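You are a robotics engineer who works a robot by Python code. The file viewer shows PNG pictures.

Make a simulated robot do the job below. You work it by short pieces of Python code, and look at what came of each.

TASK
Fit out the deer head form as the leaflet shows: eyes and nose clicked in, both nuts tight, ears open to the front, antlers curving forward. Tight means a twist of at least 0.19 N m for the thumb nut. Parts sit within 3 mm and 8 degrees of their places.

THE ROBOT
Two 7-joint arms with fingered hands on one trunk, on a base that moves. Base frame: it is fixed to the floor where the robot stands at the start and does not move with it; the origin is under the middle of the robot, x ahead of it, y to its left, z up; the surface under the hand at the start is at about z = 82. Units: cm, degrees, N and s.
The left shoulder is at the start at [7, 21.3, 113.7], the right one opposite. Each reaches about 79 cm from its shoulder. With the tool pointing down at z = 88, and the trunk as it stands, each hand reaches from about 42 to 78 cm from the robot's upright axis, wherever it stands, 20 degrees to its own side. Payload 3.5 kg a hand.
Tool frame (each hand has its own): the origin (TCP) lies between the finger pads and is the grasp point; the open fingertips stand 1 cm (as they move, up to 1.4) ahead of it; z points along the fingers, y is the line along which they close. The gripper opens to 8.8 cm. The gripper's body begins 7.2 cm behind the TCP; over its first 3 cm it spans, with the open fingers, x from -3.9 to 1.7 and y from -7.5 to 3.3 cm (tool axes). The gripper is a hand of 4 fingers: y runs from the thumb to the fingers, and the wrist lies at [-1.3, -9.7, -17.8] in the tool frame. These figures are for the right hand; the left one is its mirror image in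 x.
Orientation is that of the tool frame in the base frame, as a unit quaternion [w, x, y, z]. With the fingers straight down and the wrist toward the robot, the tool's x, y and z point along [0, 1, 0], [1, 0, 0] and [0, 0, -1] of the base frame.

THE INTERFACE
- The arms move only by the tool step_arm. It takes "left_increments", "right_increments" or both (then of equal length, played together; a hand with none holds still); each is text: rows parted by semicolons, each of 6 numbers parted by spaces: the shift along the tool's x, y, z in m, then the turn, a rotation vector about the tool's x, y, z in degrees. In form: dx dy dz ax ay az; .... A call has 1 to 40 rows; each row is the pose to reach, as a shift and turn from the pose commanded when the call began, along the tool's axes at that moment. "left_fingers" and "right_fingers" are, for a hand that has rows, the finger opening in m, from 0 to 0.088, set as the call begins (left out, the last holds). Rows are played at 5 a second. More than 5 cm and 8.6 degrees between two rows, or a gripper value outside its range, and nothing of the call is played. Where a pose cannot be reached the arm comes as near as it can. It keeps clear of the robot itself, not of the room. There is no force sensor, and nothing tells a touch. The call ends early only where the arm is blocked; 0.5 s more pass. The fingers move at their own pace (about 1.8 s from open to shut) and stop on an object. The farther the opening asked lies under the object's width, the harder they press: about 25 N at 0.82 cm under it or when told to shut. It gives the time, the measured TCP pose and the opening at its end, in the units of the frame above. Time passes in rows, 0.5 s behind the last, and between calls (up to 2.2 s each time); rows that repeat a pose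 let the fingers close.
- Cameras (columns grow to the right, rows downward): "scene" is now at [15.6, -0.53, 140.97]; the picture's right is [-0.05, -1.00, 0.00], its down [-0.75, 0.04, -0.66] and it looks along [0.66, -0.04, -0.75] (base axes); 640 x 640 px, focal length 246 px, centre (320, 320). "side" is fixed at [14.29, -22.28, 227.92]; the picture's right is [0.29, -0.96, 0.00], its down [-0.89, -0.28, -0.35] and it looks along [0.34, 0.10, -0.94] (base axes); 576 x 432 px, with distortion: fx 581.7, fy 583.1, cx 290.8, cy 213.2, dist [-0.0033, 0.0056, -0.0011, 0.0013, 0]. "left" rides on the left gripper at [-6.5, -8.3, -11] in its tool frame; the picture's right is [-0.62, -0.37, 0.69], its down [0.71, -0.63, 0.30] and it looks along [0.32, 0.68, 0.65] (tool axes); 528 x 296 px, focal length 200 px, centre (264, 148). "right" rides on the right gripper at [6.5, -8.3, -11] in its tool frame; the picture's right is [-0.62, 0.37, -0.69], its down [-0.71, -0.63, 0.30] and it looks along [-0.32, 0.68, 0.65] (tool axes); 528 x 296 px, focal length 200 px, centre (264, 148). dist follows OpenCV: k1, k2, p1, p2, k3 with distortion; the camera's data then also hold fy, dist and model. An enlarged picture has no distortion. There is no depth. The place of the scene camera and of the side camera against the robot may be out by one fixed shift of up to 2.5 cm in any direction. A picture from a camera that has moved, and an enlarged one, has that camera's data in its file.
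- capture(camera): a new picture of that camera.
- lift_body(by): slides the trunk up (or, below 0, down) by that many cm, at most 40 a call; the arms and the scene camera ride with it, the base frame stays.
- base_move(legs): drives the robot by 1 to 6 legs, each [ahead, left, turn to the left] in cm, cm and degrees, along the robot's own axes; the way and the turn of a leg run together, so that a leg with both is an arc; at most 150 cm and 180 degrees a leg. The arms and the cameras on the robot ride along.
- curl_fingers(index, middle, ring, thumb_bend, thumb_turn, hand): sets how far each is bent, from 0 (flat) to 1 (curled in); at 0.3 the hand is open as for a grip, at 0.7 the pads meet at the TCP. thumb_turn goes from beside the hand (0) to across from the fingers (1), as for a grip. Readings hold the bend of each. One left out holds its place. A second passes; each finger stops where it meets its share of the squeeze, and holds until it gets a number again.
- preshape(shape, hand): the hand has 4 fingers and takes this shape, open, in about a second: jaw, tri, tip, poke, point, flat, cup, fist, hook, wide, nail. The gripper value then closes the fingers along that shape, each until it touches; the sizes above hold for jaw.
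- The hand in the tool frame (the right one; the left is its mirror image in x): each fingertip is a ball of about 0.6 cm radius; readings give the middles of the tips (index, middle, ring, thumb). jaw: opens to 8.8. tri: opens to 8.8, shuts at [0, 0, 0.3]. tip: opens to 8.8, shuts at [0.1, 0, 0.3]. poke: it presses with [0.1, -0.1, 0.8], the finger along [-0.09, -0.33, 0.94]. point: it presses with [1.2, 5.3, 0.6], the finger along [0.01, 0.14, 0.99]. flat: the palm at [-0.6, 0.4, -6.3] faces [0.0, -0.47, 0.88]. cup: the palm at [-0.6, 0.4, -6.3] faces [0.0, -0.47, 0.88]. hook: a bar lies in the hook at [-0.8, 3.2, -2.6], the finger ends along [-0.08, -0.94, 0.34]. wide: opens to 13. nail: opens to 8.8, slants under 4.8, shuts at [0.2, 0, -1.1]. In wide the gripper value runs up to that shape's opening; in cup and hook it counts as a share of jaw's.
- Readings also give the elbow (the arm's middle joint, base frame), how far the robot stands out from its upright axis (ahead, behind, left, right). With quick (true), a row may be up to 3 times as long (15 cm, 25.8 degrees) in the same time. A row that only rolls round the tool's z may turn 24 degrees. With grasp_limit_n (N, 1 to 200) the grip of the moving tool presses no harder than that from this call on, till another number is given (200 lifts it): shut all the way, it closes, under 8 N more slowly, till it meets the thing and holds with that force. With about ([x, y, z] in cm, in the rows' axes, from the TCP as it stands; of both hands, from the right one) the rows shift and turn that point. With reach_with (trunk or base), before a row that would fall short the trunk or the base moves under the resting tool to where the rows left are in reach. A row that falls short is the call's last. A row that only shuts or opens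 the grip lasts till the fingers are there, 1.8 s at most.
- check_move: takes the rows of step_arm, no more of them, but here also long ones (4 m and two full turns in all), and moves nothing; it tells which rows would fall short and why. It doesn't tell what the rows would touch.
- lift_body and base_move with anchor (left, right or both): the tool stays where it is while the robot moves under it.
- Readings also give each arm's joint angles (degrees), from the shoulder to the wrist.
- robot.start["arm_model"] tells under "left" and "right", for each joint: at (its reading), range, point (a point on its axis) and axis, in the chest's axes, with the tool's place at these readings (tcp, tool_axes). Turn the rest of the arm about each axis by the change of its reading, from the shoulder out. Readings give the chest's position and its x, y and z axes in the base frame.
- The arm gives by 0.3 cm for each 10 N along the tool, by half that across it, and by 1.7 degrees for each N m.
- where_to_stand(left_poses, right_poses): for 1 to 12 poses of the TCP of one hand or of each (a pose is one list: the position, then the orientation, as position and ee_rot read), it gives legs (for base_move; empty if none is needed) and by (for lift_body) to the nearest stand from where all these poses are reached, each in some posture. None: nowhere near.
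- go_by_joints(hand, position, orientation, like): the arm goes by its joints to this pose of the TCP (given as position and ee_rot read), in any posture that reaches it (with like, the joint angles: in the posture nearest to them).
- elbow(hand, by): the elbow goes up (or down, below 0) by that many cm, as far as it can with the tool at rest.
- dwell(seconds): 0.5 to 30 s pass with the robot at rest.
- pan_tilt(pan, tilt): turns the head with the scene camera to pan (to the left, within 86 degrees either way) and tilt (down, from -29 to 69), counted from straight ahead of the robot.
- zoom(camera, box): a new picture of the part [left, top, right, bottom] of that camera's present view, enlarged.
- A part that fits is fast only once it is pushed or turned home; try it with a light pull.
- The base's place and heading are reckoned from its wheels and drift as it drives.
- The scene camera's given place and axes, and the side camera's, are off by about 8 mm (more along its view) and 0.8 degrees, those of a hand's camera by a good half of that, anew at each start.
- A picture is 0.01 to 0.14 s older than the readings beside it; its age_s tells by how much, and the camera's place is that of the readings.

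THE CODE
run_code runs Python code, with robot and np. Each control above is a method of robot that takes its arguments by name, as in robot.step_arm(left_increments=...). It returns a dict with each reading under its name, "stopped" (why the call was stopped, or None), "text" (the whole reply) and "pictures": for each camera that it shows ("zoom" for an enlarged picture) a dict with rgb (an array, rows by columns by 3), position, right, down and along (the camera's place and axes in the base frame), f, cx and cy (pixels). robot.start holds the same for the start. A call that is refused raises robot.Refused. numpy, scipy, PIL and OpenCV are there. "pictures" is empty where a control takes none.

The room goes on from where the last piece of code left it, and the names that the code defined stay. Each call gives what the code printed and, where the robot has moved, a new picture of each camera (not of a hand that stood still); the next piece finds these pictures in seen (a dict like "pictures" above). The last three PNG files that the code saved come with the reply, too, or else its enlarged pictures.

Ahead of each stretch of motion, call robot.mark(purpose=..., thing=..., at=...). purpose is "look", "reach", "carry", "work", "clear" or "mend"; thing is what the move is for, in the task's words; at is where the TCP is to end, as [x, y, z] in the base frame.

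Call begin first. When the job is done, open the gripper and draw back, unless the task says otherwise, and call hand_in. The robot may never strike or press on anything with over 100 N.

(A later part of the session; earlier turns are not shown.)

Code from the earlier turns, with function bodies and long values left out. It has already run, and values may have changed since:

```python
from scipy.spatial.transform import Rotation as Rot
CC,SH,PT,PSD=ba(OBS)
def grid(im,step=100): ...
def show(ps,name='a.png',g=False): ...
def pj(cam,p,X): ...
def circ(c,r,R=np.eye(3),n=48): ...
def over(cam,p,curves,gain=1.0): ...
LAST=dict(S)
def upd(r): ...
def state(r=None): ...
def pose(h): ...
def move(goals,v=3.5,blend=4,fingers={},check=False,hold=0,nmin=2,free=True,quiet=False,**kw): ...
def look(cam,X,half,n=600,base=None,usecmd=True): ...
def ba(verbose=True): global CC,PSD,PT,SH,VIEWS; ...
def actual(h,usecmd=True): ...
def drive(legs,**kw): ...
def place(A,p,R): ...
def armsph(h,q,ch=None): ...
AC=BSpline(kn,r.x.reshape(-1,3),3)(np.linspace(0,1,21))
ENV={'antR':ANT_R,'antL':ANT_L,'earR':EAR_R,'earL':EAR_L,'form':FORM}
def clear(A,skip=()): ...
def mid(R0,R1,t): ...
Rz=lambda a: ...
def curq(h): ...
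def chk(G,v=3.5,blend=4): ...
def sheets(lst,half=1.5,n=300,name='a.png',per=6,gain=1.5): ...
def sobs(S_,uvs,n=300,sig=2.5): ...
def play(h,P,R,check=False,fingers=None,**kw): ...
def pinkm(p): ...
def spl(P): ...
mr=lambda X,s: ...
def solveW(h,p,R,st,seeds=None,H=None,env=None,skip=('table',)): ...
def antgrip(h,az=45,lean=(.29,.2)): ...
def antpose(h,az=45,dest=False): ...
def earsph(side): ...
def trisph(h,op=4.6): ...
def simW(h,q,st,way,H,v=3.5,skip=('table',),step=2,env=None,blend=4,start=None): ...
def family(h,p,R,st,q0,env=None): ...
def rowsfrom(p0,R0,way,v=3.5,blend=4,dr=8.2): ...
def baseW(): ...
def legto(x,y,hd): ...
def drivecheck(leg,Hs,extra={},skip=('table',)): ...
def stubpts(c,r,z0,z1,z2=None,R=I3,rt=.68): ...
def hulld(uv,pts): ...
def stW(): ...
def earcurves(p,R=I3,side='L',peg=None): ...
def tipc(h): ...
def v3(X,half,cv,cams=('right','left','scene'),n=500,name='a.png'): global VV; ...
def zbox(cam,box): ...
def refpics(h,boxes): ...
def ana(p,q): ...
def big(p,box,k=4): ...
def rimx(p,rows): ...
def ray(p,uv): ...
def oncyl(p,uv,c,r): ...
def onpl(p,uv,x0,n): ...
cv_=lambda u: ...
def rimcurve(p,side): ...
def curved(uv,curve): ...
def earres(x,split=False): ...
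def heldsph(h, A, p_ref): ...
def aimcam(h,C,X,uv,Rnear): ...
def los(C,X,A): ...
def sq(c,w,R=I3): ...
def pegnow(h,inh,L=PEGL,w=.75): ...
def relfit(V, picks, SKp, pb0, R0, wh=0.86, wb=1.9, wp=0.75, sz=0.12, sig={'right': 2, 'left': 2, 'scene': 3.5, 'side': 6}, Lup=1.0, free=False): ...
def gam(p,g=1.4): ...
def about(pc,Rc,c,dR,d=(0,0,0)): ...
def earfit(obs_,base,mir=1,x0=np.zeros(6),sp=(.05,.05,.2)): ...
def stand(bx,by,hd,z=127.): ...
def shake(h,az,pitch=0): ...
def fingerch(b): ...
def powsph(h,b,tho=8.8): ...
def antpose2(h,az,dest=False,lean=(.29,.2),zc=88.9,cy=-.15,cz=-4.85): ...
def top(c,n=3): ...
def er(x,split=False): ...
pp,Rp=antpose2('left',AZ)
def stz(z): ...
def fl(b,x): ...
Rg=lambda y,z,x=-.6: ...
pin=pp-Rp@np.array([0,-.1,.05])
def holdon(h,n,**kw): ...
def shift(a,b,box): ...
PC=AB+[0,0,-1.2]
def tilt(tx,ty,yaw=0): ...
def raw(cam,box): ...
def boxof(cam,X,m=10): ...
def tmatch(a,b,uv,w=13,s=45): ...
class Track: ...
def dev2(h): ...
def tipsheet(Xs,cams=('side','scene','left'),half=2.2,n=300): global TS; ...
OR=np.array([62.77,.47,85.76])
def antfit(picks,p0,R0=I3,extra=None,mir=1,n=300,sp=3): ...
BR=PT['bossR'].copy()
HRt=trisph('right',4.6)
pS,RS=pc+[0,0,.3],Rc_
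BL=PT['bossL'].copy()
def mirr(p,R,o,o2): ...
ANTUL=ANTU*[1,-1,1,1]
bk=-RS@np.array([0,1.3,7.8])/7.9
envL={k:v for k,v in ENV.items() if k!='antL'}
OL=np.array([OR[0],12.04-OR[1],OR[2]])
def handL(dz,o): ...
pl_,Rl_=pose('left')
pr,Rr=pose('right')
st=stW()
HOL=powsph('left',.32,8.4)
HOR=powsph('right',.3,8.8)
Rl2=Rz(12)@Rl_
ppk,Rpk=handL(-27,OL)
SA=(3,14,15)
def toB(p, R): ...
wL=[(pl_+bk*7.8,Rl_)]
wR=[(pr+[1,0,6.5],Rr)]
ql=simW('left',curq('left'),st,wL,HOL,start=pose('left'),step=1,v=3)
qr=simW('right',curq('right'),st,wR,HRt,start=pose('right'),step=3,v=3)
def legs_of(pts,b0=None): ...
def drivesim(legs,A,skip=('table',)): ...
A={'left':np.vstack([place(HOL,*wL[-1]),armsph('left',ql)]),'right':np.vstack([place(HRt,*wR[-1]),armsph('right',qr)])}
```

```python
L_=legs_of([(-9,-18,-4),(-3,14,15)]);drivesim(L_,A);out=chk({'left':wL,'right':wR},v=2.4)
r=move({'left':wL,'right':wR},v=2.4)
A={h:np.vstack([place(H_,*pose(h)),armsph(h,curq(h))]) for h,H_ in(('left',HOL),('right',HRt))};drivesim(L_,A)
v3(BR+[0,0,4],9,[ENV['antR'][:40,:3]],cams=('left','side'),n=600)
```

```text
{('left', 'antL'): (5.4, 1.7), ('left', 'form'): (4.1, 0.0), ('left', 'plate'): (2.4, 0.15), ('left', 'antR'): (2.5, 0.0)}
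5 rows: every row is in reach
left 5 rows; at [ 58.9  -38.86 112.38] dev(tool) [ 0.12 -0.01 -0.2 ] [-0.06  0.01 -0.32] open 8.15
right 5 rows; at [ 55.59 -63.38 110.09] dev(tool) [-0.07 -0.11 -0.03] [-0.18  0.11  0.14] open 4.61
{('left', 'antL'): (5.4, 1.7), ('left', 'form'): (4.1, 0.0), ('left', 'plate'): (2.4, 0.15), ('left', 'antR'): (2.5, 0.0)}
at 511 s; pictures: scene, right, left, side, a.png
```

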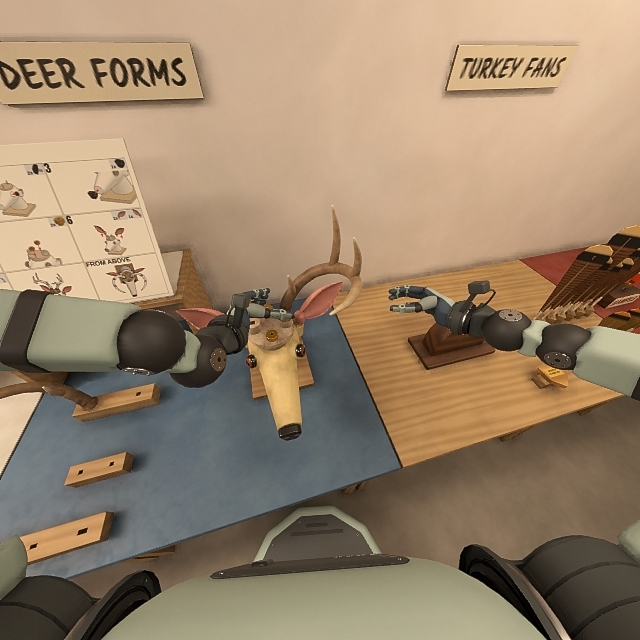

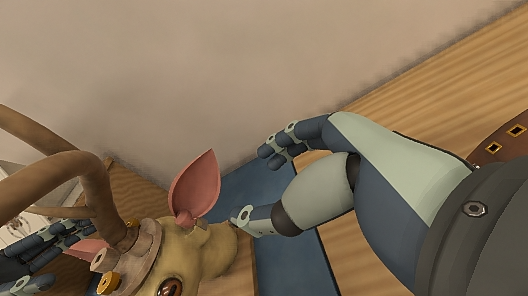

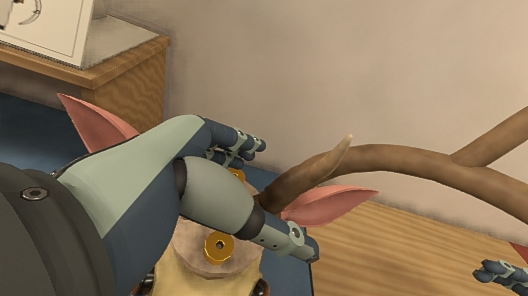

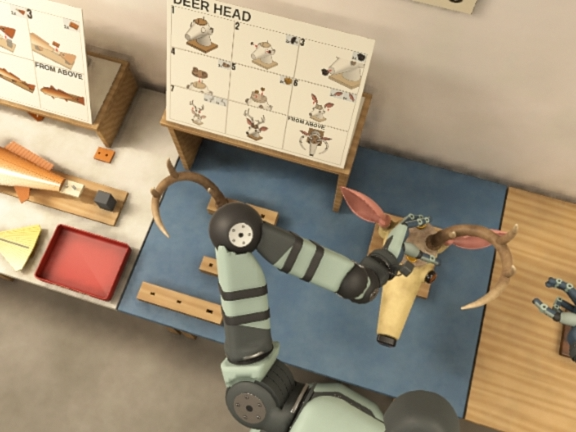

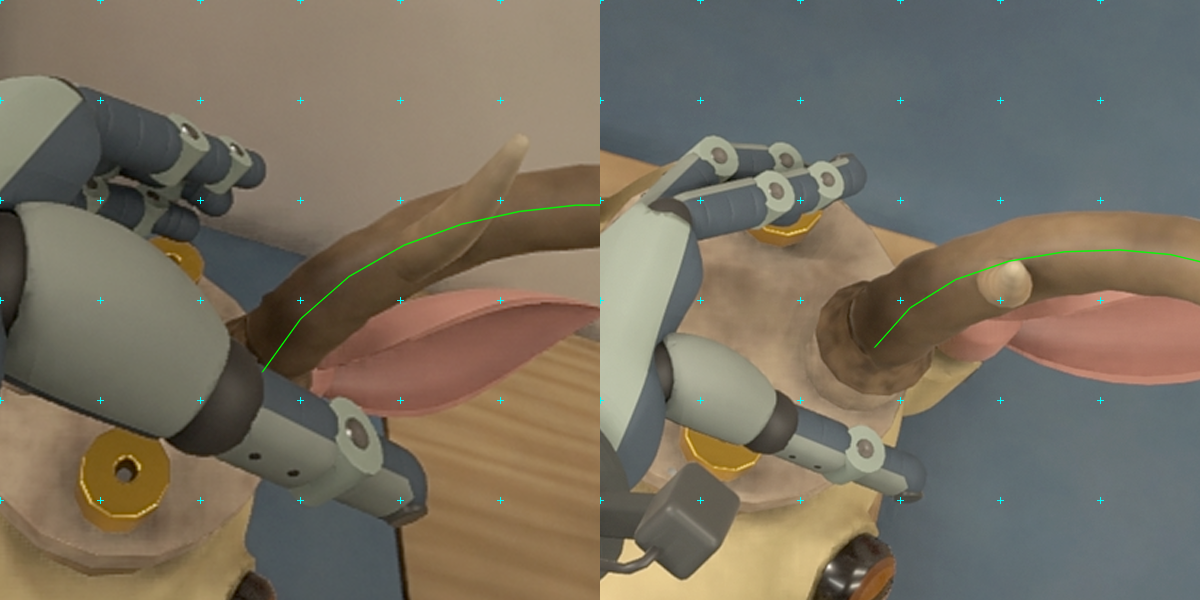

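```python
robot.mark(purpose='reach',thing='left antler',at=[67.5,15.8,87.8])
r=drive(L_);state();print(baseW())
SS=sheets([('scene','bossL'),('scene','erackFR'),('scene','erackFL'),('scene','arackFR'),('scene','arackFL'),('scene','rackFR'),('scene','rackFL'),('scene','antLt2')],3,n=300,per=4)
```

```text
base [-3.77, 13.71, 14.9]
left [ 44.43  32.01 112.38] z [0.683, -0.624, -0.38] y [0.644, 0.76, -0.089] open 8.15 q [132.5, 36.1, 55.4, 137.1, 43.6, 49.5, 62.7] elb [12.55, 56.21, 135.15]
right [ 52.37   8.55 110.09] z [-0.046, 0.977, -0.209] y [0.972, -0.004, -0.233] open 4.61 q [142.1, 69.5, 19.9, 120.0, -7.2, -0.8, 7.7] elb [24.35, -28.98, 126.48]
t 515.0 stopped None base [-3.77, 13.71, 14.9] chest [-3.68, 13.85, 118.94]
(np.float64(-2.7059829756945644), np.float64(13.692530297195455), np.float64(14.296376766520982))
at 515 s; pictures: scene, right, left, side, a.png
```

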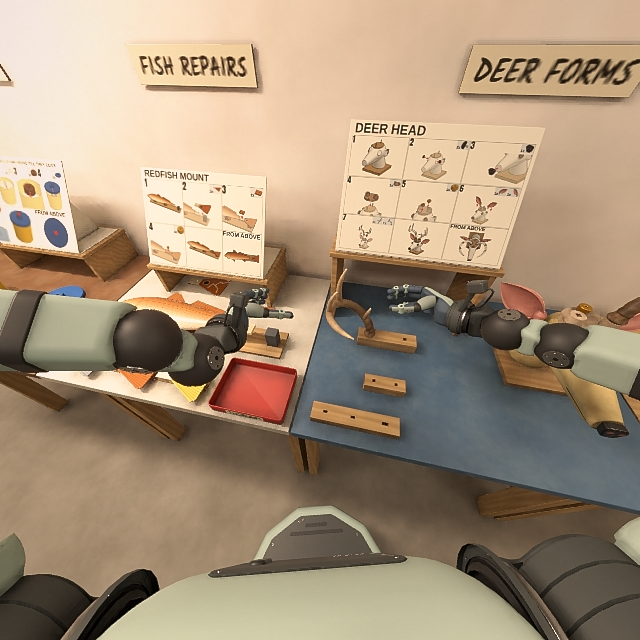

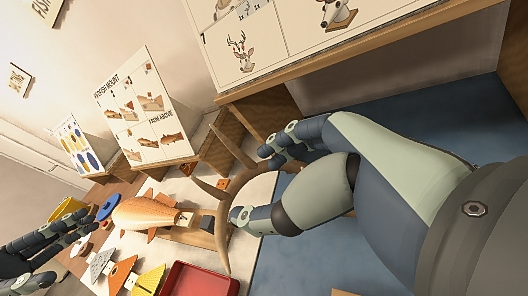

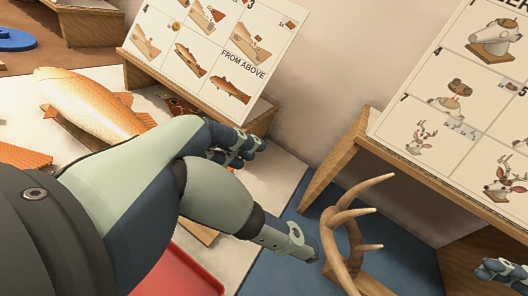

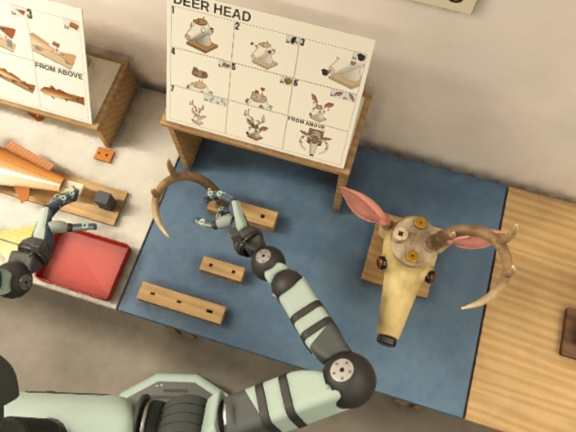

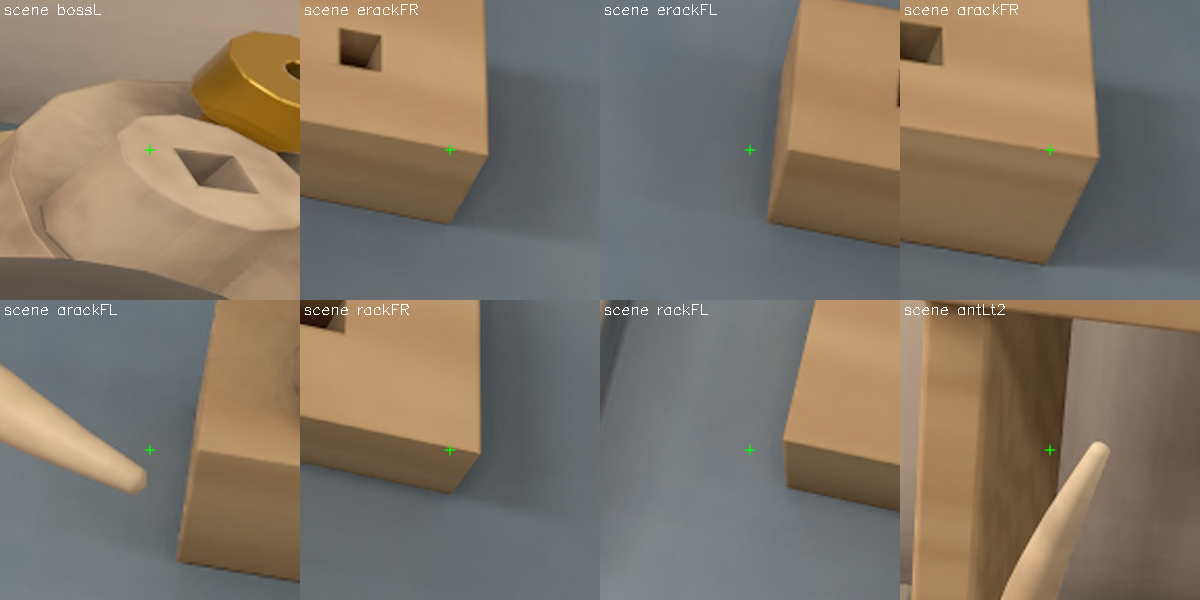

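```python
uvs=[(216,171),(488,155),(790,150),(1099,157),(198,450),(480,453),(784,440),(1099,447)]
sobs(SS,uvs,sig=2.0);ba(False);print(baseW(),PT['bossL']-BL,PT['arackFL'],PT['arackFR'])
for ((cam,k),p_),uv in zip(SS,uvs): print(cam,k,np.round(pj(cam,p_,PT[k])[0]-np.array(uv)%300,1),end='; ')
state()
# the left hand's pose in the rack at which the peg ran free, mirrored
pF,RF=about(pin,Rp,PC,tilt(-1.2,-3.0));pF,RF=about(pF,RF,np.array([63.2,0,88.9]),tilt(-3.4,-3.6),(-.05,-.2,0));pF,RF=about(pF,RF,PC,tilt(.9,-1.0))
print('free pose',pF-OR,-RF[:,0],RF[:,2],'| seated pose',pS-BR,-RS[:,0],RS[:,2])
print('beam foot in tool: free',RF.T@(OR+[.35,-.45,3.1]-pF),'seated',RS.T@(BR+[.35,-.45,3.1]-pS),'up in tool',RF[2],RS[2])
```

```text
rms 0.52 stand [0.88 0.1  0.14] [0.12 0.15 0.11]
  out arackFL ('left', 0) [-3.12 -0.76]
  out R0t ('right', 0) [ 0.35 -2.66]
  out baseFL ('left', 8.4) [-4.22 -0.39]
(np.float64(-2.890684676771776), np.float64(13.811705977809607), np.float64(15.040341415395776)) [-0.   -0.    0.01] [60.39 15.   85.74] [60.4  -3.01 85.75]
scene bossL [-0.7 -0.3]; scene erackFR [0.6 0.4]; scene erackFL [-1.2 -0.8]; scene arackFR [0.3 1. ]; scene arackFL [ 0.5 -1. ]; scene rackFR [0.9 0.8]; scene rackFL [-0.6 -0.2]; scene antLt2 [0.1 0. ]; left [ 44.01  32.74 112.38] z [0.691, -0.615, -0.38] y [0.634, 0.768, -0.089] open 8.15 q [132.5, 36.1, 55.4, 137.1, 43.6, 49.5, 62.7] elb [12.55, 56.21, 135.15]
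right [ 52.25   9.39 110.09] z [-0.058, 0.976, -0.209] y [0.972, 0.008, -0.233] open 4.61 q [142.1, 69.5, 19.9, 120.0, -7.2, -0.8, 7.7] elb [24.35, -28.98, 126.48]
t 515.0 stopped None base [-3.77, 13.71, 14.9] chest [-3.68, 13.85, 118.94]
free pose [ 3.24 -4.92  2.08] [ 0.21 -0.31  0.93] [ 0.52 -0.77 -0.38] | seated pose [ 2.51 -5.77  2.03] [ 0.23 -0.32  0.92] [ 0.33 -0.86 -0.38]
beam foot in tool: free [ 1.07  0.13 -5.31] seated [ 1.19  0.03 -5.72] up in tool [-0.93  0.   -0.38] [-0.92 -0.09 -0.38]
at 515 s; pictures: none, as the robot has not moved
```

```python
BL=PT['bossL'].copy();OL=np.array([62.77,11.99-.47,85.75]);st=stW()
def pickL(dz):
    p_,R_=about(pF,RF,OR+[.35,-.45,3.1],Rz(-dz));return mirr(p_,R_,OR,OL)
seeds=[[75,2,43,71,24,73,65],[97,115,56,123,-8,19,-20],[100,60,60,110,10,40,20],[60,40,60,110,-40,30,0]]
for dz in(-4,-8,-12,-16):
    p_,R_=pickL(dz);az=np.degrees(np.arctan2(R_[1,2],R_[0,2]))
    print('pick az',round(az),top(clear(place(HOR,p_,R_))),top(clear(place(powsph('right',.93,4),p_,R_),('antL',))),solveW('right',p_,R_,st,seeds))
    p_,R_=handL(dz-2,BL);az=np.degrees(np.arctan2(R_[1,2],R_[0,2]))
    print('   put az',round(az),[top(clear(place(powsph('right',b,8),p_,R_),('antL',)),2) for b in(.93,.75,.6,.45,.3)])
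    for up in(0,5): print('      ',solveW('right',p_+[0,0,up],R_,st,seeds[1:2],env=envL))
```

```text
pick az 52 [('antL', -0.6), ('arack', 1.2), ('table', 3.2)] [('arack', 0.4), ('erack', 3.8), ('table', 4.2)] (36, array([95., 13., 22., 81., -1., 56., 51.]), array([ 39.,  -3., 119.]), np.float64(5.0))
   put az 63 [[('plate', 1.0), ('antR', 2.9)], [('plate', 1.0), ('earL', 1.4)], [('earL', 0.8), ('plate', 1.0)], [('plate', 1.0), ('earL', 2.1)], [('plate', 1.0), ('form', 2.8)]]
       (56, array([103.,  91.,  74.,  73.,  20., -25., -19.]), array([ 19., -33., 119.]), np.float64(5.7))
       (50, array([109.,  91.,  80.,  71.,  34., -24., -23.]), array([ 19., -33., 119.]), np.float64(3.7))
pick az 48 [('antL', -0.6), ('arack', 1.1), ('table', 3.2)] [('arack', 0.4), ('erack', 3.8), ('table', 4.2)] (37, array([93., 14., 27., 80.,  6., 58., 53.]), array([ 39.,  -3., 118.]), np.float64(5.0))
   put az 59 [[('plate', 1.0), ('antR', 2.9)], [('plate', 1.0), ('earL', 1.3)], [('plate', 1.0), ('earL', 1.1)], [('plate', 1.0), ('earL', 2.5)], [('plate', 1.0), ('form', 2.6)]]
       (54, array([103.,  93.,  74.,  76.,  19., -19., -17.]), array([ 18., -33., 119.]), np.float64(6.4))
       (52, array([109.,  92.,  80.,  75.,  32., -18., -20.]), array([ 19., -33., 119.]), np.float64(4.6))
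pick az 44 [('antL', -0.6), ('arack', 1.1), ('table', 3.2)] [('arack', 0.4), ('erack', 3.7), ('table', 4.2)] (52, array([ 77.,  29.,  57.,  79., -12.,  60.,   9.]), array([ 37., -10., 111.]), np.float64(5.0))
   put az 55 [[('plate', 1.0), ('antR', 2.8)], [('plate', 1.0), ('earL', 1.3)], [('plate', 1.0), ('earL', 1.4)], [('plate', 1.0), ('form', 2.8)], [('plate', 1.0), ('form', 2.4)]]
       (54, array([104.,  93.,  74.,  79.,  19., -13., -15.]), array([ 18., -33., 118.]), np.float64(7.1))
       (53, array([109.,  93.,  80.,  78.,  31., -12., -18.]), array([ 18., -33., 119.]), np.float64(5.4))
pick az 40 [('antL', -0.6), ('arack', 1.1), ('table', 3.2)] [('arack', 0.4), ('erack', 3.8), ('table', 4.2)] (52, array([ 73.,  29.,  64.,  78., -13.,  63.,   4.]), array([ 37., -10., 110.]), np.float64(5.0))
   put az 51 [[('plate', 1.0), ('earL', 2.8)], [('plate', 1.0), ('earL', 1.3)], [('plate', 1.0), ('earL', 1.8)], [('plate', 1.0), ('form', 2.6)], [('plate', 1.0), ('form', 2.2)]]
       (53, array([104.,  94.,  74.,  82.,  18.,  -7., -13.]), array([ 18., -33., 118.]), np.float64(7.8))
       (53, array([109.,  93.,  80.,  81.,  31.,  -7., -15.]), array([ 18., -33., 119.]), np.float64(6.3))
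at 515 s; pictures: none, as the robot has not moved
```

```python
pk_,Rk=pickL(-10);ppre=pk_-Rk@np.array([0,1.3,8.1]);print(pk_,ppre)
pr,Rr=pose('right')
w=[(np.array([55,9.0,103.]),mid(Rr,Rk,.65)),(np.array([57.5,9.3,95.5]),Rk),(ppre,Rk)]
q1=simW('right',curq('right'),st,w,HOR,start=pose('right'),step=1,v=3.2)
q2=simW('right',q1,st,[(pk_,Rk)],HOR,step=3,v=2)
p_,R_=handL(-12,BL);HAL=np.vstack([powsph('right',.93,4),np.c_[(ANTUL[:,:3]+BL-p_)@R_,ANTUL[:,3]]])
w2=[(pk_+[0,0,4.5],Rk),(pk_+[-1.5,-3,13],mid(Rk,R_,.4)),(np.array([63,-2,115.]),R_),(p_+[-1,9,7.5],R_),(p_+[0,0,6.5],R_),(p_+[0,0,4.2],R_)]
q3=simW('right',q2,st,w2,HAL,step=2,v=2.6,skip=('table','antL'))
out=chk({'right':w},v=3.2)
```

```text
[66.74 15.87 87.83] [60.58 11.4  90.9 ]
  1 [ 52.   9. 110.] [140.  69.  21. 120.  -7.   3.   8.] err 0.0 mg 24 elb [ 26. -29. 126.] hand antL 9.6 arm antR 19.7
  2 [ 53.   9. 108.] [137.  68.  22. 122.  -7.  10.   7.] err 0.0 mg 22 elb [ 26. -28. 126.] hand antL 8.6 arm antR 19.5
  3 [ 53.   9. 107.] [134.  67.  23. 125.  -9.  20.   6.] err 0.0 mg 19 elb [ 27. -28. 126.] hand antL 7.3 arm antR 19.3
  4 [ 54.   9. 105.] [129.  64.  25. 126. -11.  31.   5.] err 0.0 mg 18 elb [ 28. -27. 126.] hand antL 6.3 arm antR 19.1
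  5 [ 55.   9. 104.] [124.  61.  27. 127. -14.  41.   4.] err 0.0 mg 17 elb [ 29. -26. 125.] hand antL 5.8 arm antL 17.9
  6 [ 55.   9. 102.] [117.  56.  28. 126. -20.  52.   2.] err 0.0 mg 18 elb [ 31. -24. 125.] hand antL 5.8 arm antL 15.8
  7 [56.  9. 99.] [109.  50.  30. 123. -28.  61.  -1.] err 0.0 mg 21 elb [ 34. -21. 123.] hand antL 5.9 arm antL 13.4
  8 [57.  9. 96.] [102.  44.  31. 117. -33.  70.  -2.] err 0.0 mg 27 elb [ 36. -18. 121.] hand antL 5.9 arm antL 11.2
  9 [59. 10. 94.] [ 95.  40.  35. 111. -31.  71.   1.] err 0.0 mg 33 elb [ 37. -16. 119.] hand antL 3.5 arm antL 9.8
  10 [60. 11. 92.] [ 91.  38.  38. 105. -28.  69.   3.] err 0.0 mg 39 elb [ 37. -15. 117.] hand antL 2.5 arm antL 9.1
  11 [61. 11. 91.] [ 89.  37.  40. 102. -27.  68.   4.] err 0.0 mg 42 elb [ 37. -14. 116.] hand antL 2.3 arm erack 8.4
  1 [61. 12. 91.] [ 88.  37.  42. 100. -26.  67.   4.] err 0.0 mg 44 elb [ 37. -14. 116.] hand antL 2.1 arm erack 8.0
  4 [65. 15. 89.] [ 81.  32.  52.  86. -16.  61.   8.] err 0.0 mg 54 elb [ 37. -12. 113.] hand antL 1.2 arm erack 5.8
  6 [67. 16. 88.] [ 78.  29.  55.  79. -13.  58.  10.] err 0.0 mg 52 elb [ 38. -10. 112.] hand antL -0.6 arm erack 5.0
  1 [67. 16. 89.] [ 79.  30.  56.  81. -12.  58.   9.] err 0.0 mg 53 elb [ 38. -10. 112.] hand arack -0.6 arm erack 5.9
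  3 [67. 15. 93.] [83. 35. 60. 89. -6. 60.  8.] err 0.0 mg 55 elb [ 37. -13. 115.] hand arack 2.7 arm erack 10.3
  5 [66. 14. 98.] [88. 43. 65. 98.  2. 58.  8.] err 0.0 mg 46 elb [ 36. -16. 117.] hand shelf 5.6 arm erack 15.4
  7 [ 65.  11. 102.] [ 92.  51.  69. 105.  10.  54.  10.] err 0.0 mg 39 elb [ 35. -20. 119.] hand shelf 5.2 arm erack 19.8
  9 [ 64.   8. 106.] [ 97.  60.  71. 110.  17.  48.  11.] err 0.0 mg 34 elb [ 32. -24. 120.] hand shelf 4.8 arm antR 19.3
  11 [ 64.   4. 109.] [103.  68.  74. 113.  24.  40.  12.] err 0.0 mg 31 elb [ 29. -27. 121.] hand shelf 5.6 arm antR 18.3
  13 [ 63.   0. 113.] [109.  74.  76. 113.  31.  32.  11.] err 0.0 mg 31 elb [ 26. -29. 122.] hand leaflet 7.0 arm antR 18.6
  15 [ 63.  -4. 115.] [112.  81.  77. 111.  34.  23.   8.] err 0.0 mg 33 elb [ 24. -31. 121.] hand leaflet 7.3 arm antR 19.0
  17 [ 63.  -9. 115.] [114.  86.  78. 108.  34.  16.   2.] err 0.0 mg 36 elb [ 21. -32. 120.] hand earL 7.0 arm antR 18.0
  19 [ 63. -14. 116.] [115.  91.  79. 102.  35.   8.  -4.] err 0.0 mg 42 elb [ 19. -33. 119.] hand earL 5.9 arm antR 15.4
  21 [ 63. -19. 116.] [115.  93.  79.  94.  35.  -1. -10.] err 0.0 mg 49 elb [ 18. -33. 119.] hand earL 5.8 arm antR 11.6
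  23 [ 64. -25. 115.] [115.  93.  79.  84.  35.  -9. -16.] err 0.0 mg 49 elb [ 18. -33. 119.] hand plate 4.4 arm antR 7.5
  25 [ 64. -28. 113.] [113.  93.  77.  77.  32. -15. -19.] err 0.0 mg 52 elb [ 18. -33. 119.] hand plate 1.7 arm antR 5.1
  26 [ 64. -28. 112.] [112.  93.  76.  77.  30. -15. -19.] err 0.0 mg 54 elb [ 18. -33. 119.] hand plate 0.9 arm antR 5.1
11 rows: every row is in reach
at 515 s; pictures: scene, side
```

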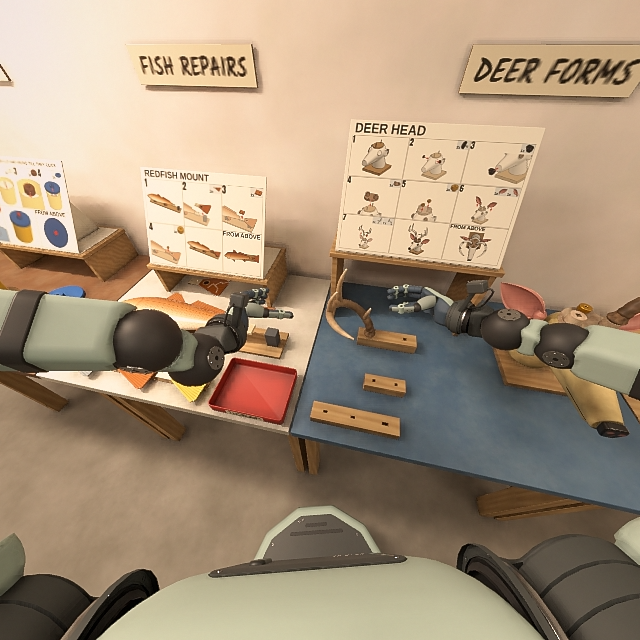

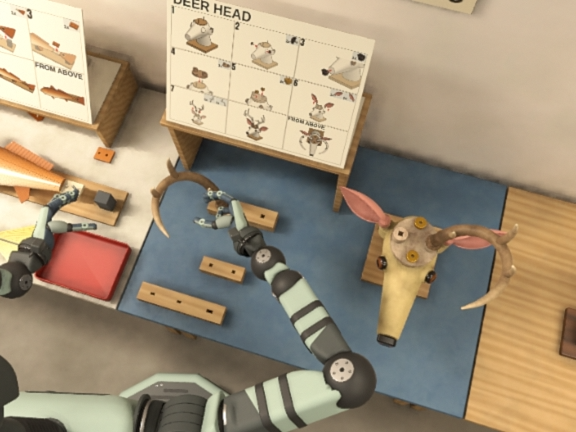

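```python
r=upd(robot.preshape(shape='jaw',hand='right'))
r=move({'right':w},v=3.2,grasp_limit_n=30);print(LAST['right_fingertips'])
ACL=AC*[1,-1,1]+[0,11.99,0]
cvs=[ACL,circ(OL+[0,0,.6],1.8),PT['antLt1']]
G1=look('right',OL+[0,0,5],7.5,700);G2=look('side',OL+[-1,-2,4],9,700)
show([grid(over('right',G1,cvs,1.6)),grid(over('side',G2,cvs,1.4))],'b.png')
ALT={k:PT['antL'+k].copy() for k in('t1','t2','t3','tip')};tipsheet(ALT,cams=('side','scene','right'),half=1.8)
```

```text
right 11 rows; at [60.58 11.4  90.9 ] dev(tool) [ 0.08  0.28 -0.16] [ 0.28  0.04 -0.27] open 8.29
[[0.48, 5.01, 0.23], [-0.99, 4.99, 0.33], [-2.39, 4.96, 0.02], [0.03, -4.97, 0.12]]
at 519 s; pictures: scene, right, side, b.png, a.png
```

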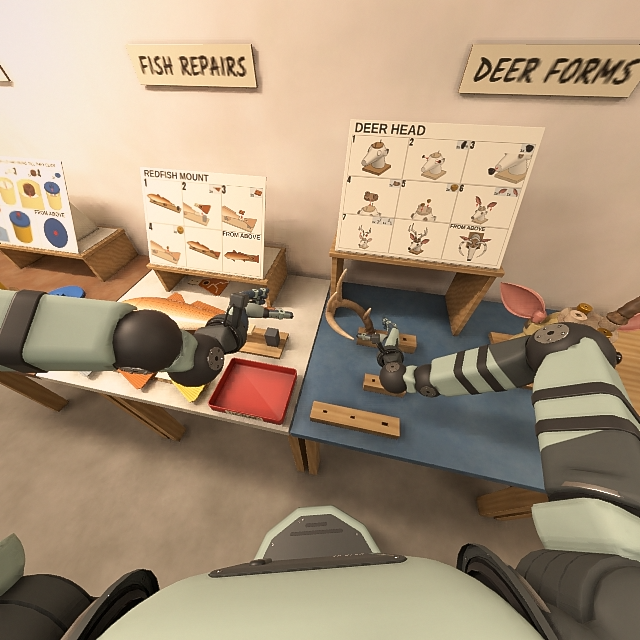

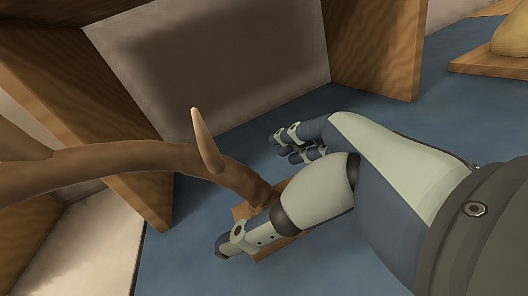

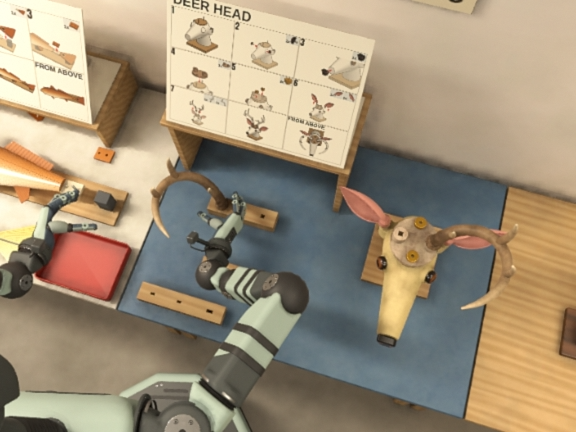

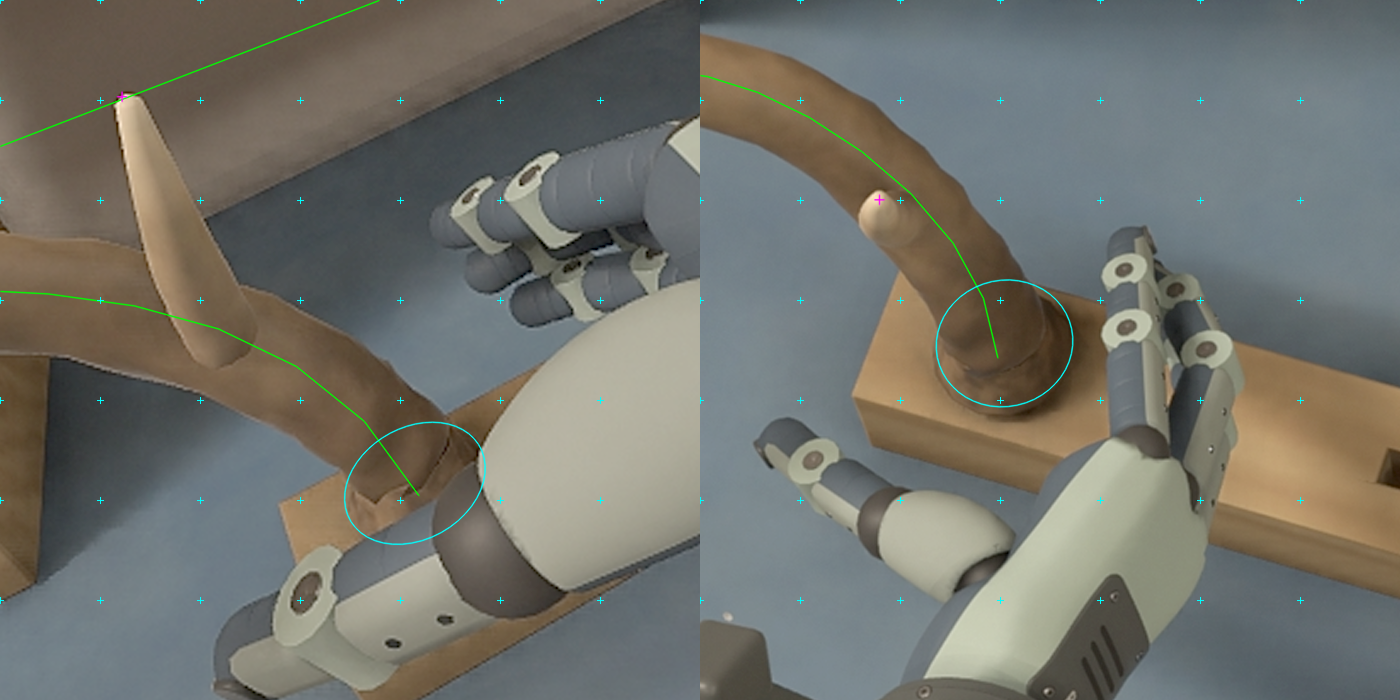

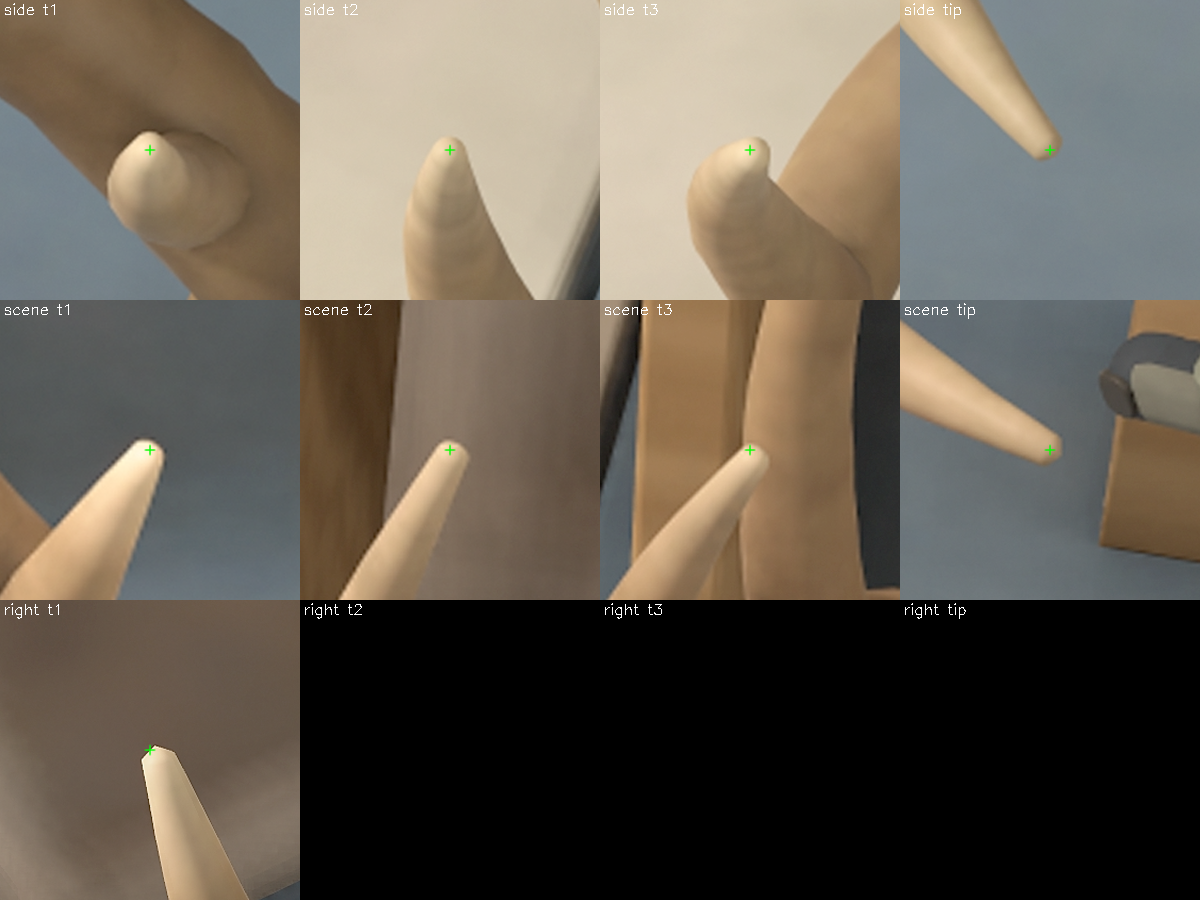

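```python
pc,Rc_=pose('right');pa,Ra=actual('right',False);e=Rk.T@(pa-pc);print('cmd error (tool)',np.round(e,2))
e=e*.75
pfin=pk_+Rk@(np.array([-.1,-.07,0])-e);nrm=Rk@np.array([0,-.47,.88])
r=move({'right':[(pfin-.35*nrm,Rk)]},v=1.8)
PCl=OL+[0,0,-1.2];GC=OL+[.43,.47,3.15]
TK=Track(list(ALT.values()),PT['rackFL'],PCl);print(TK.box)
tipsheet(ALT,cams=('side',),half=1.8)
G2=look('side',OL+[0,0,3],6.5,700);G1=look('right',OL+[0,0,4],7,700);show([gam(G1,1.6),gam(G2)],'b.png')
```

```text
cmd error (tool) [-0.02  0.1  -0.09]
right 6 rows; at [66.58 15.67 87.84] dev(tool) [-0.09  0.01  0.05] [-0.22  0.03 -0.17] open 8.29
{'side': [124, 146, 221, 309], 'scene': [297, 257, 382, 429]}
at 520 s; pictures: scene, right, side, a.png, b.png
```

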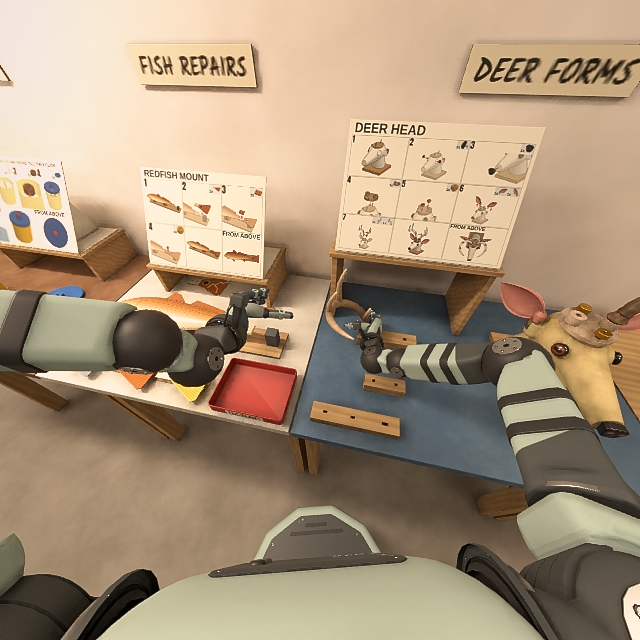

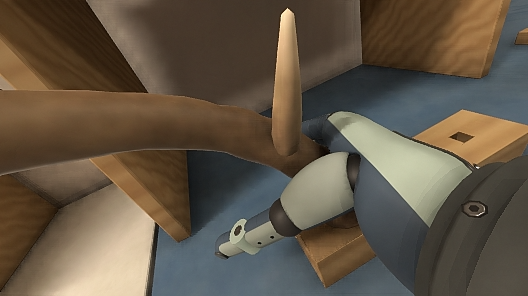

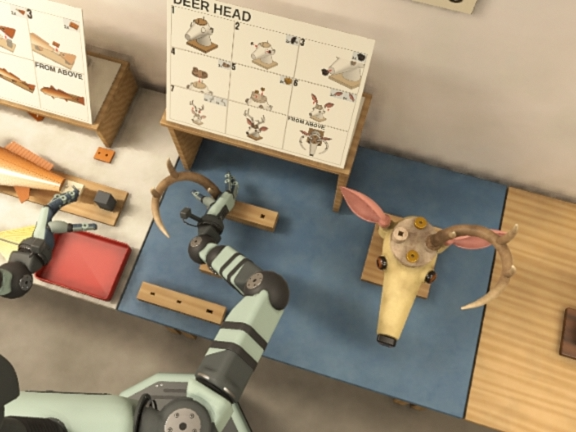

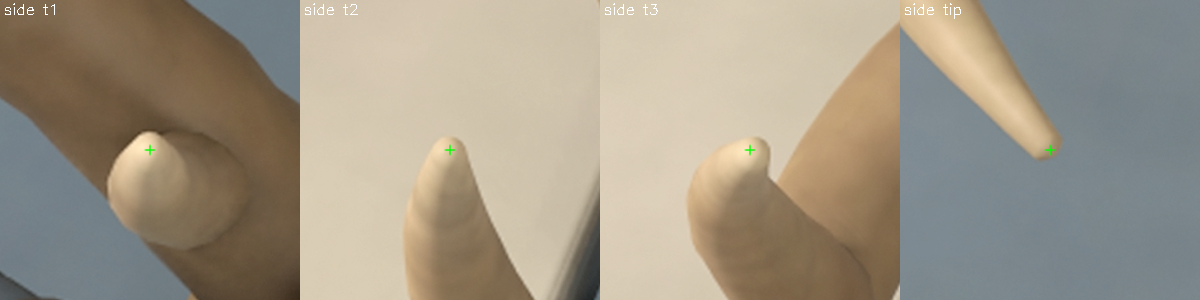

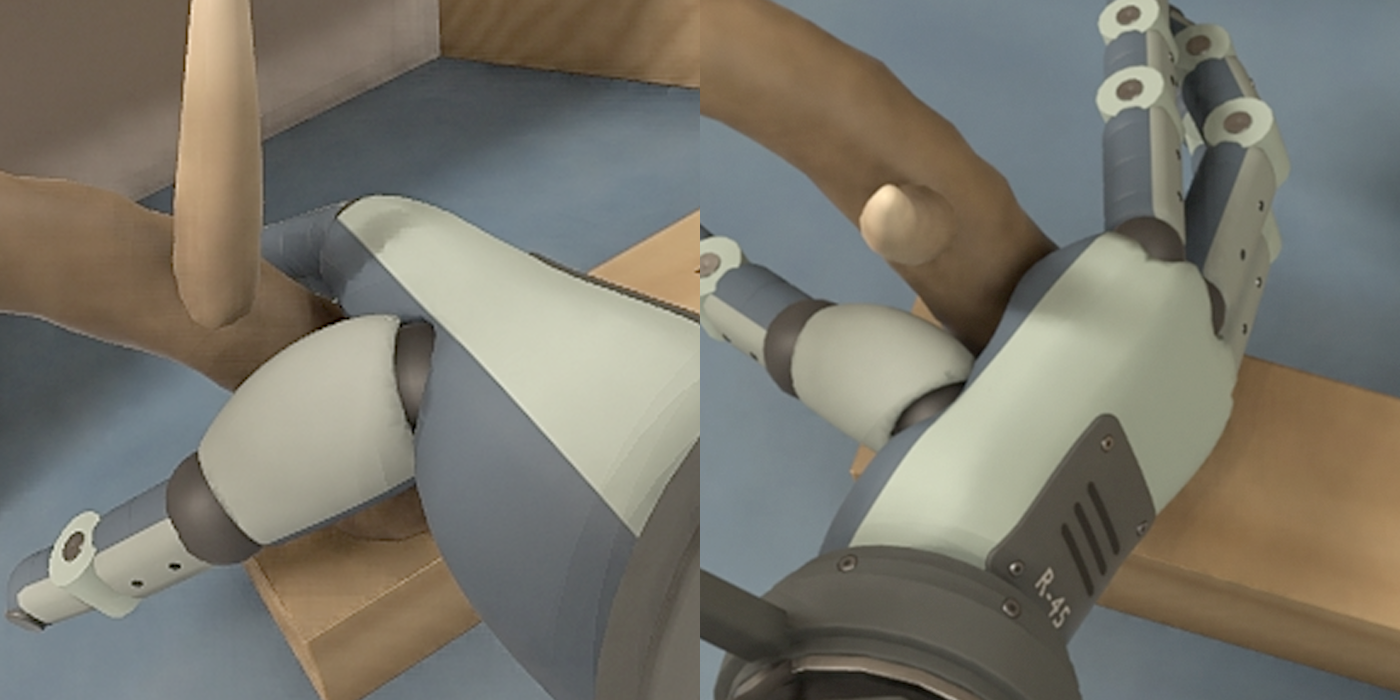

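```python
r=upd(robot.curl_fingers(index=1,middle=1,ring=1,hand='right'))
P=np.array([pfin-(.35-.3*f)*nrm for f in np.linspace(.1,1,8)])
r=play('right',P,np.array([Rk]*8));print(LAST['right_bend'],LAST['right_fingertips']);x=TK()
r=upd(robot.curl_fingers(thumb_bend=.75,hand='right'));print(LAST['right_fingertips']);dev2('right');x=TK(60)
G2=look('side',OL+[0,0,3],6.5,700);G1=look('right',OL+[0,0,4],7,700);show([gam(G1,1.6),gam(G2)],'b.png')
```

```text
right 8 rows 2.1 s; at [66.65 15.95 87.74] yaw -44 dev [-0.02  0.36  0.07] [ 0.1  -0.03 -0.83] open 2.65 q [ 80.  28.  51.  80. -13.  59.  12.]
[0.84, 0.94, 0.92, 0.34, 1.0] [[0.34, -1.54, -2.04], [-0.7, -1.29, -4.01], [-1.79, -2.21, -3.94], [0.03, -4.97, 0.12]]
rise 0.07  lean +x -0.83  +y -0.60  yaw 0.10 shift [ 0.02 -0.02] n 8 res 0.6
[[0.31, -1.27, -3.27], [-0.69, -1.22, -3.97], [-1.91, -2.22, -3.92], [0.31, -2.32, 0.54]]
hand off at grip [ 0.26 -0.19 -0.06] lean +x -0.76 +y 0.76 yaw 0.42 bend [0.91, 0.95, 0.92, 0.37, 1.0]
rise 0.11  lean +x 0.12  +y -1.38  yaw -0.02 shift [ 0.01 -0.05] n 8 res 1.7
at 525 s; pictures: scene, right, side, b.png
```

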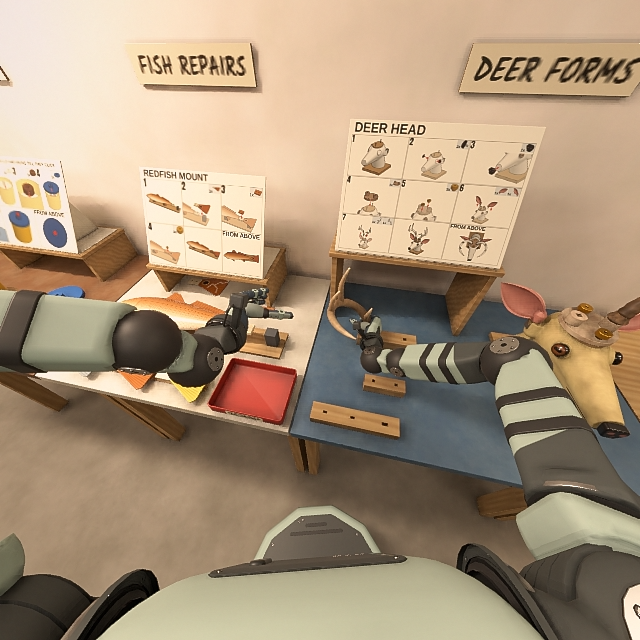

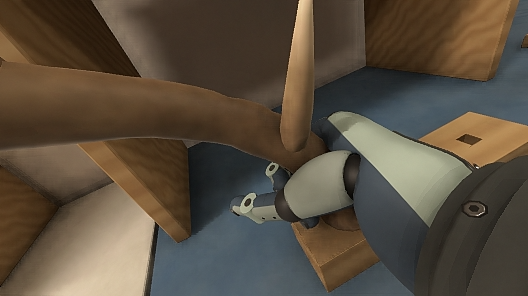

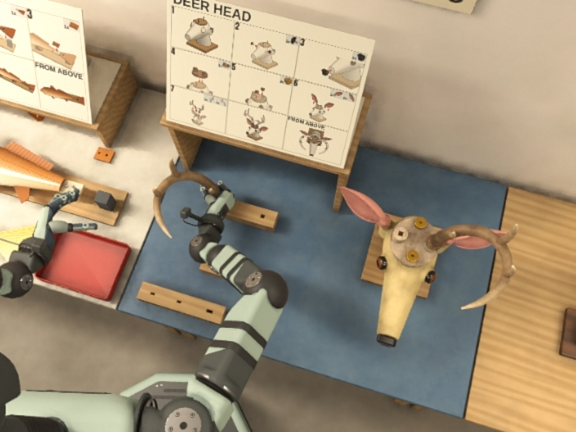

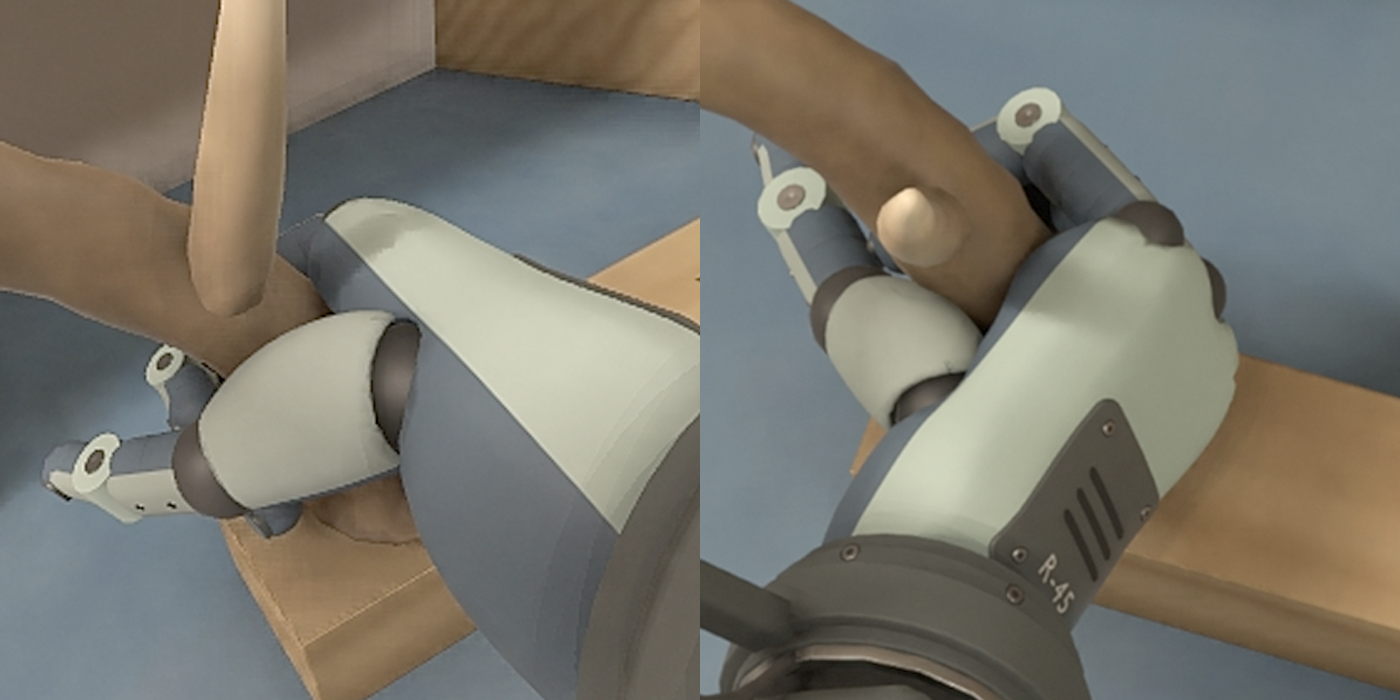

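```python
pc,Rc_=pose('right')
A=[about(pc,Rc_,PCl,tilt(.5*f,0)) for f in(.5,1,1,1)]
r=play('right',np.array([a[0] for a in A]),np.array([a[1] for a in A]));dev2('right');print(LAST['right_fingertips']);x=TK(60)
```

```text
right 4 rows 0.9 s; at [66.67 15.95 87.71] yaw -44 dev [-0.01  0.3   0.08] [ 0.25 -0.38 -1.11] open 2.56 q [ 80.  28.  52.  80. -12.  59.  12.]
hand off at grip [ 0.26 -0.15 -0.06] lean +x -0.43 +y 0.86 yaw 0.53 bend [0.91, 0.94, 0.92, 0.37, 1.0]
[[0.29, -1.33, -3.46], [-0.69, -1.22, -3.97], [-1.94, -2.21, -4.06], [0.31, -2.32, 0.54]]
rise 0.09  lean +x 0.22  +y -1.37  yaw -1.12 shift [ 0.01 -0.02] n 8 res 0.7
at 526 s; pictures: scene, side, 2537_zoom.png, 2538_zoom.png
```

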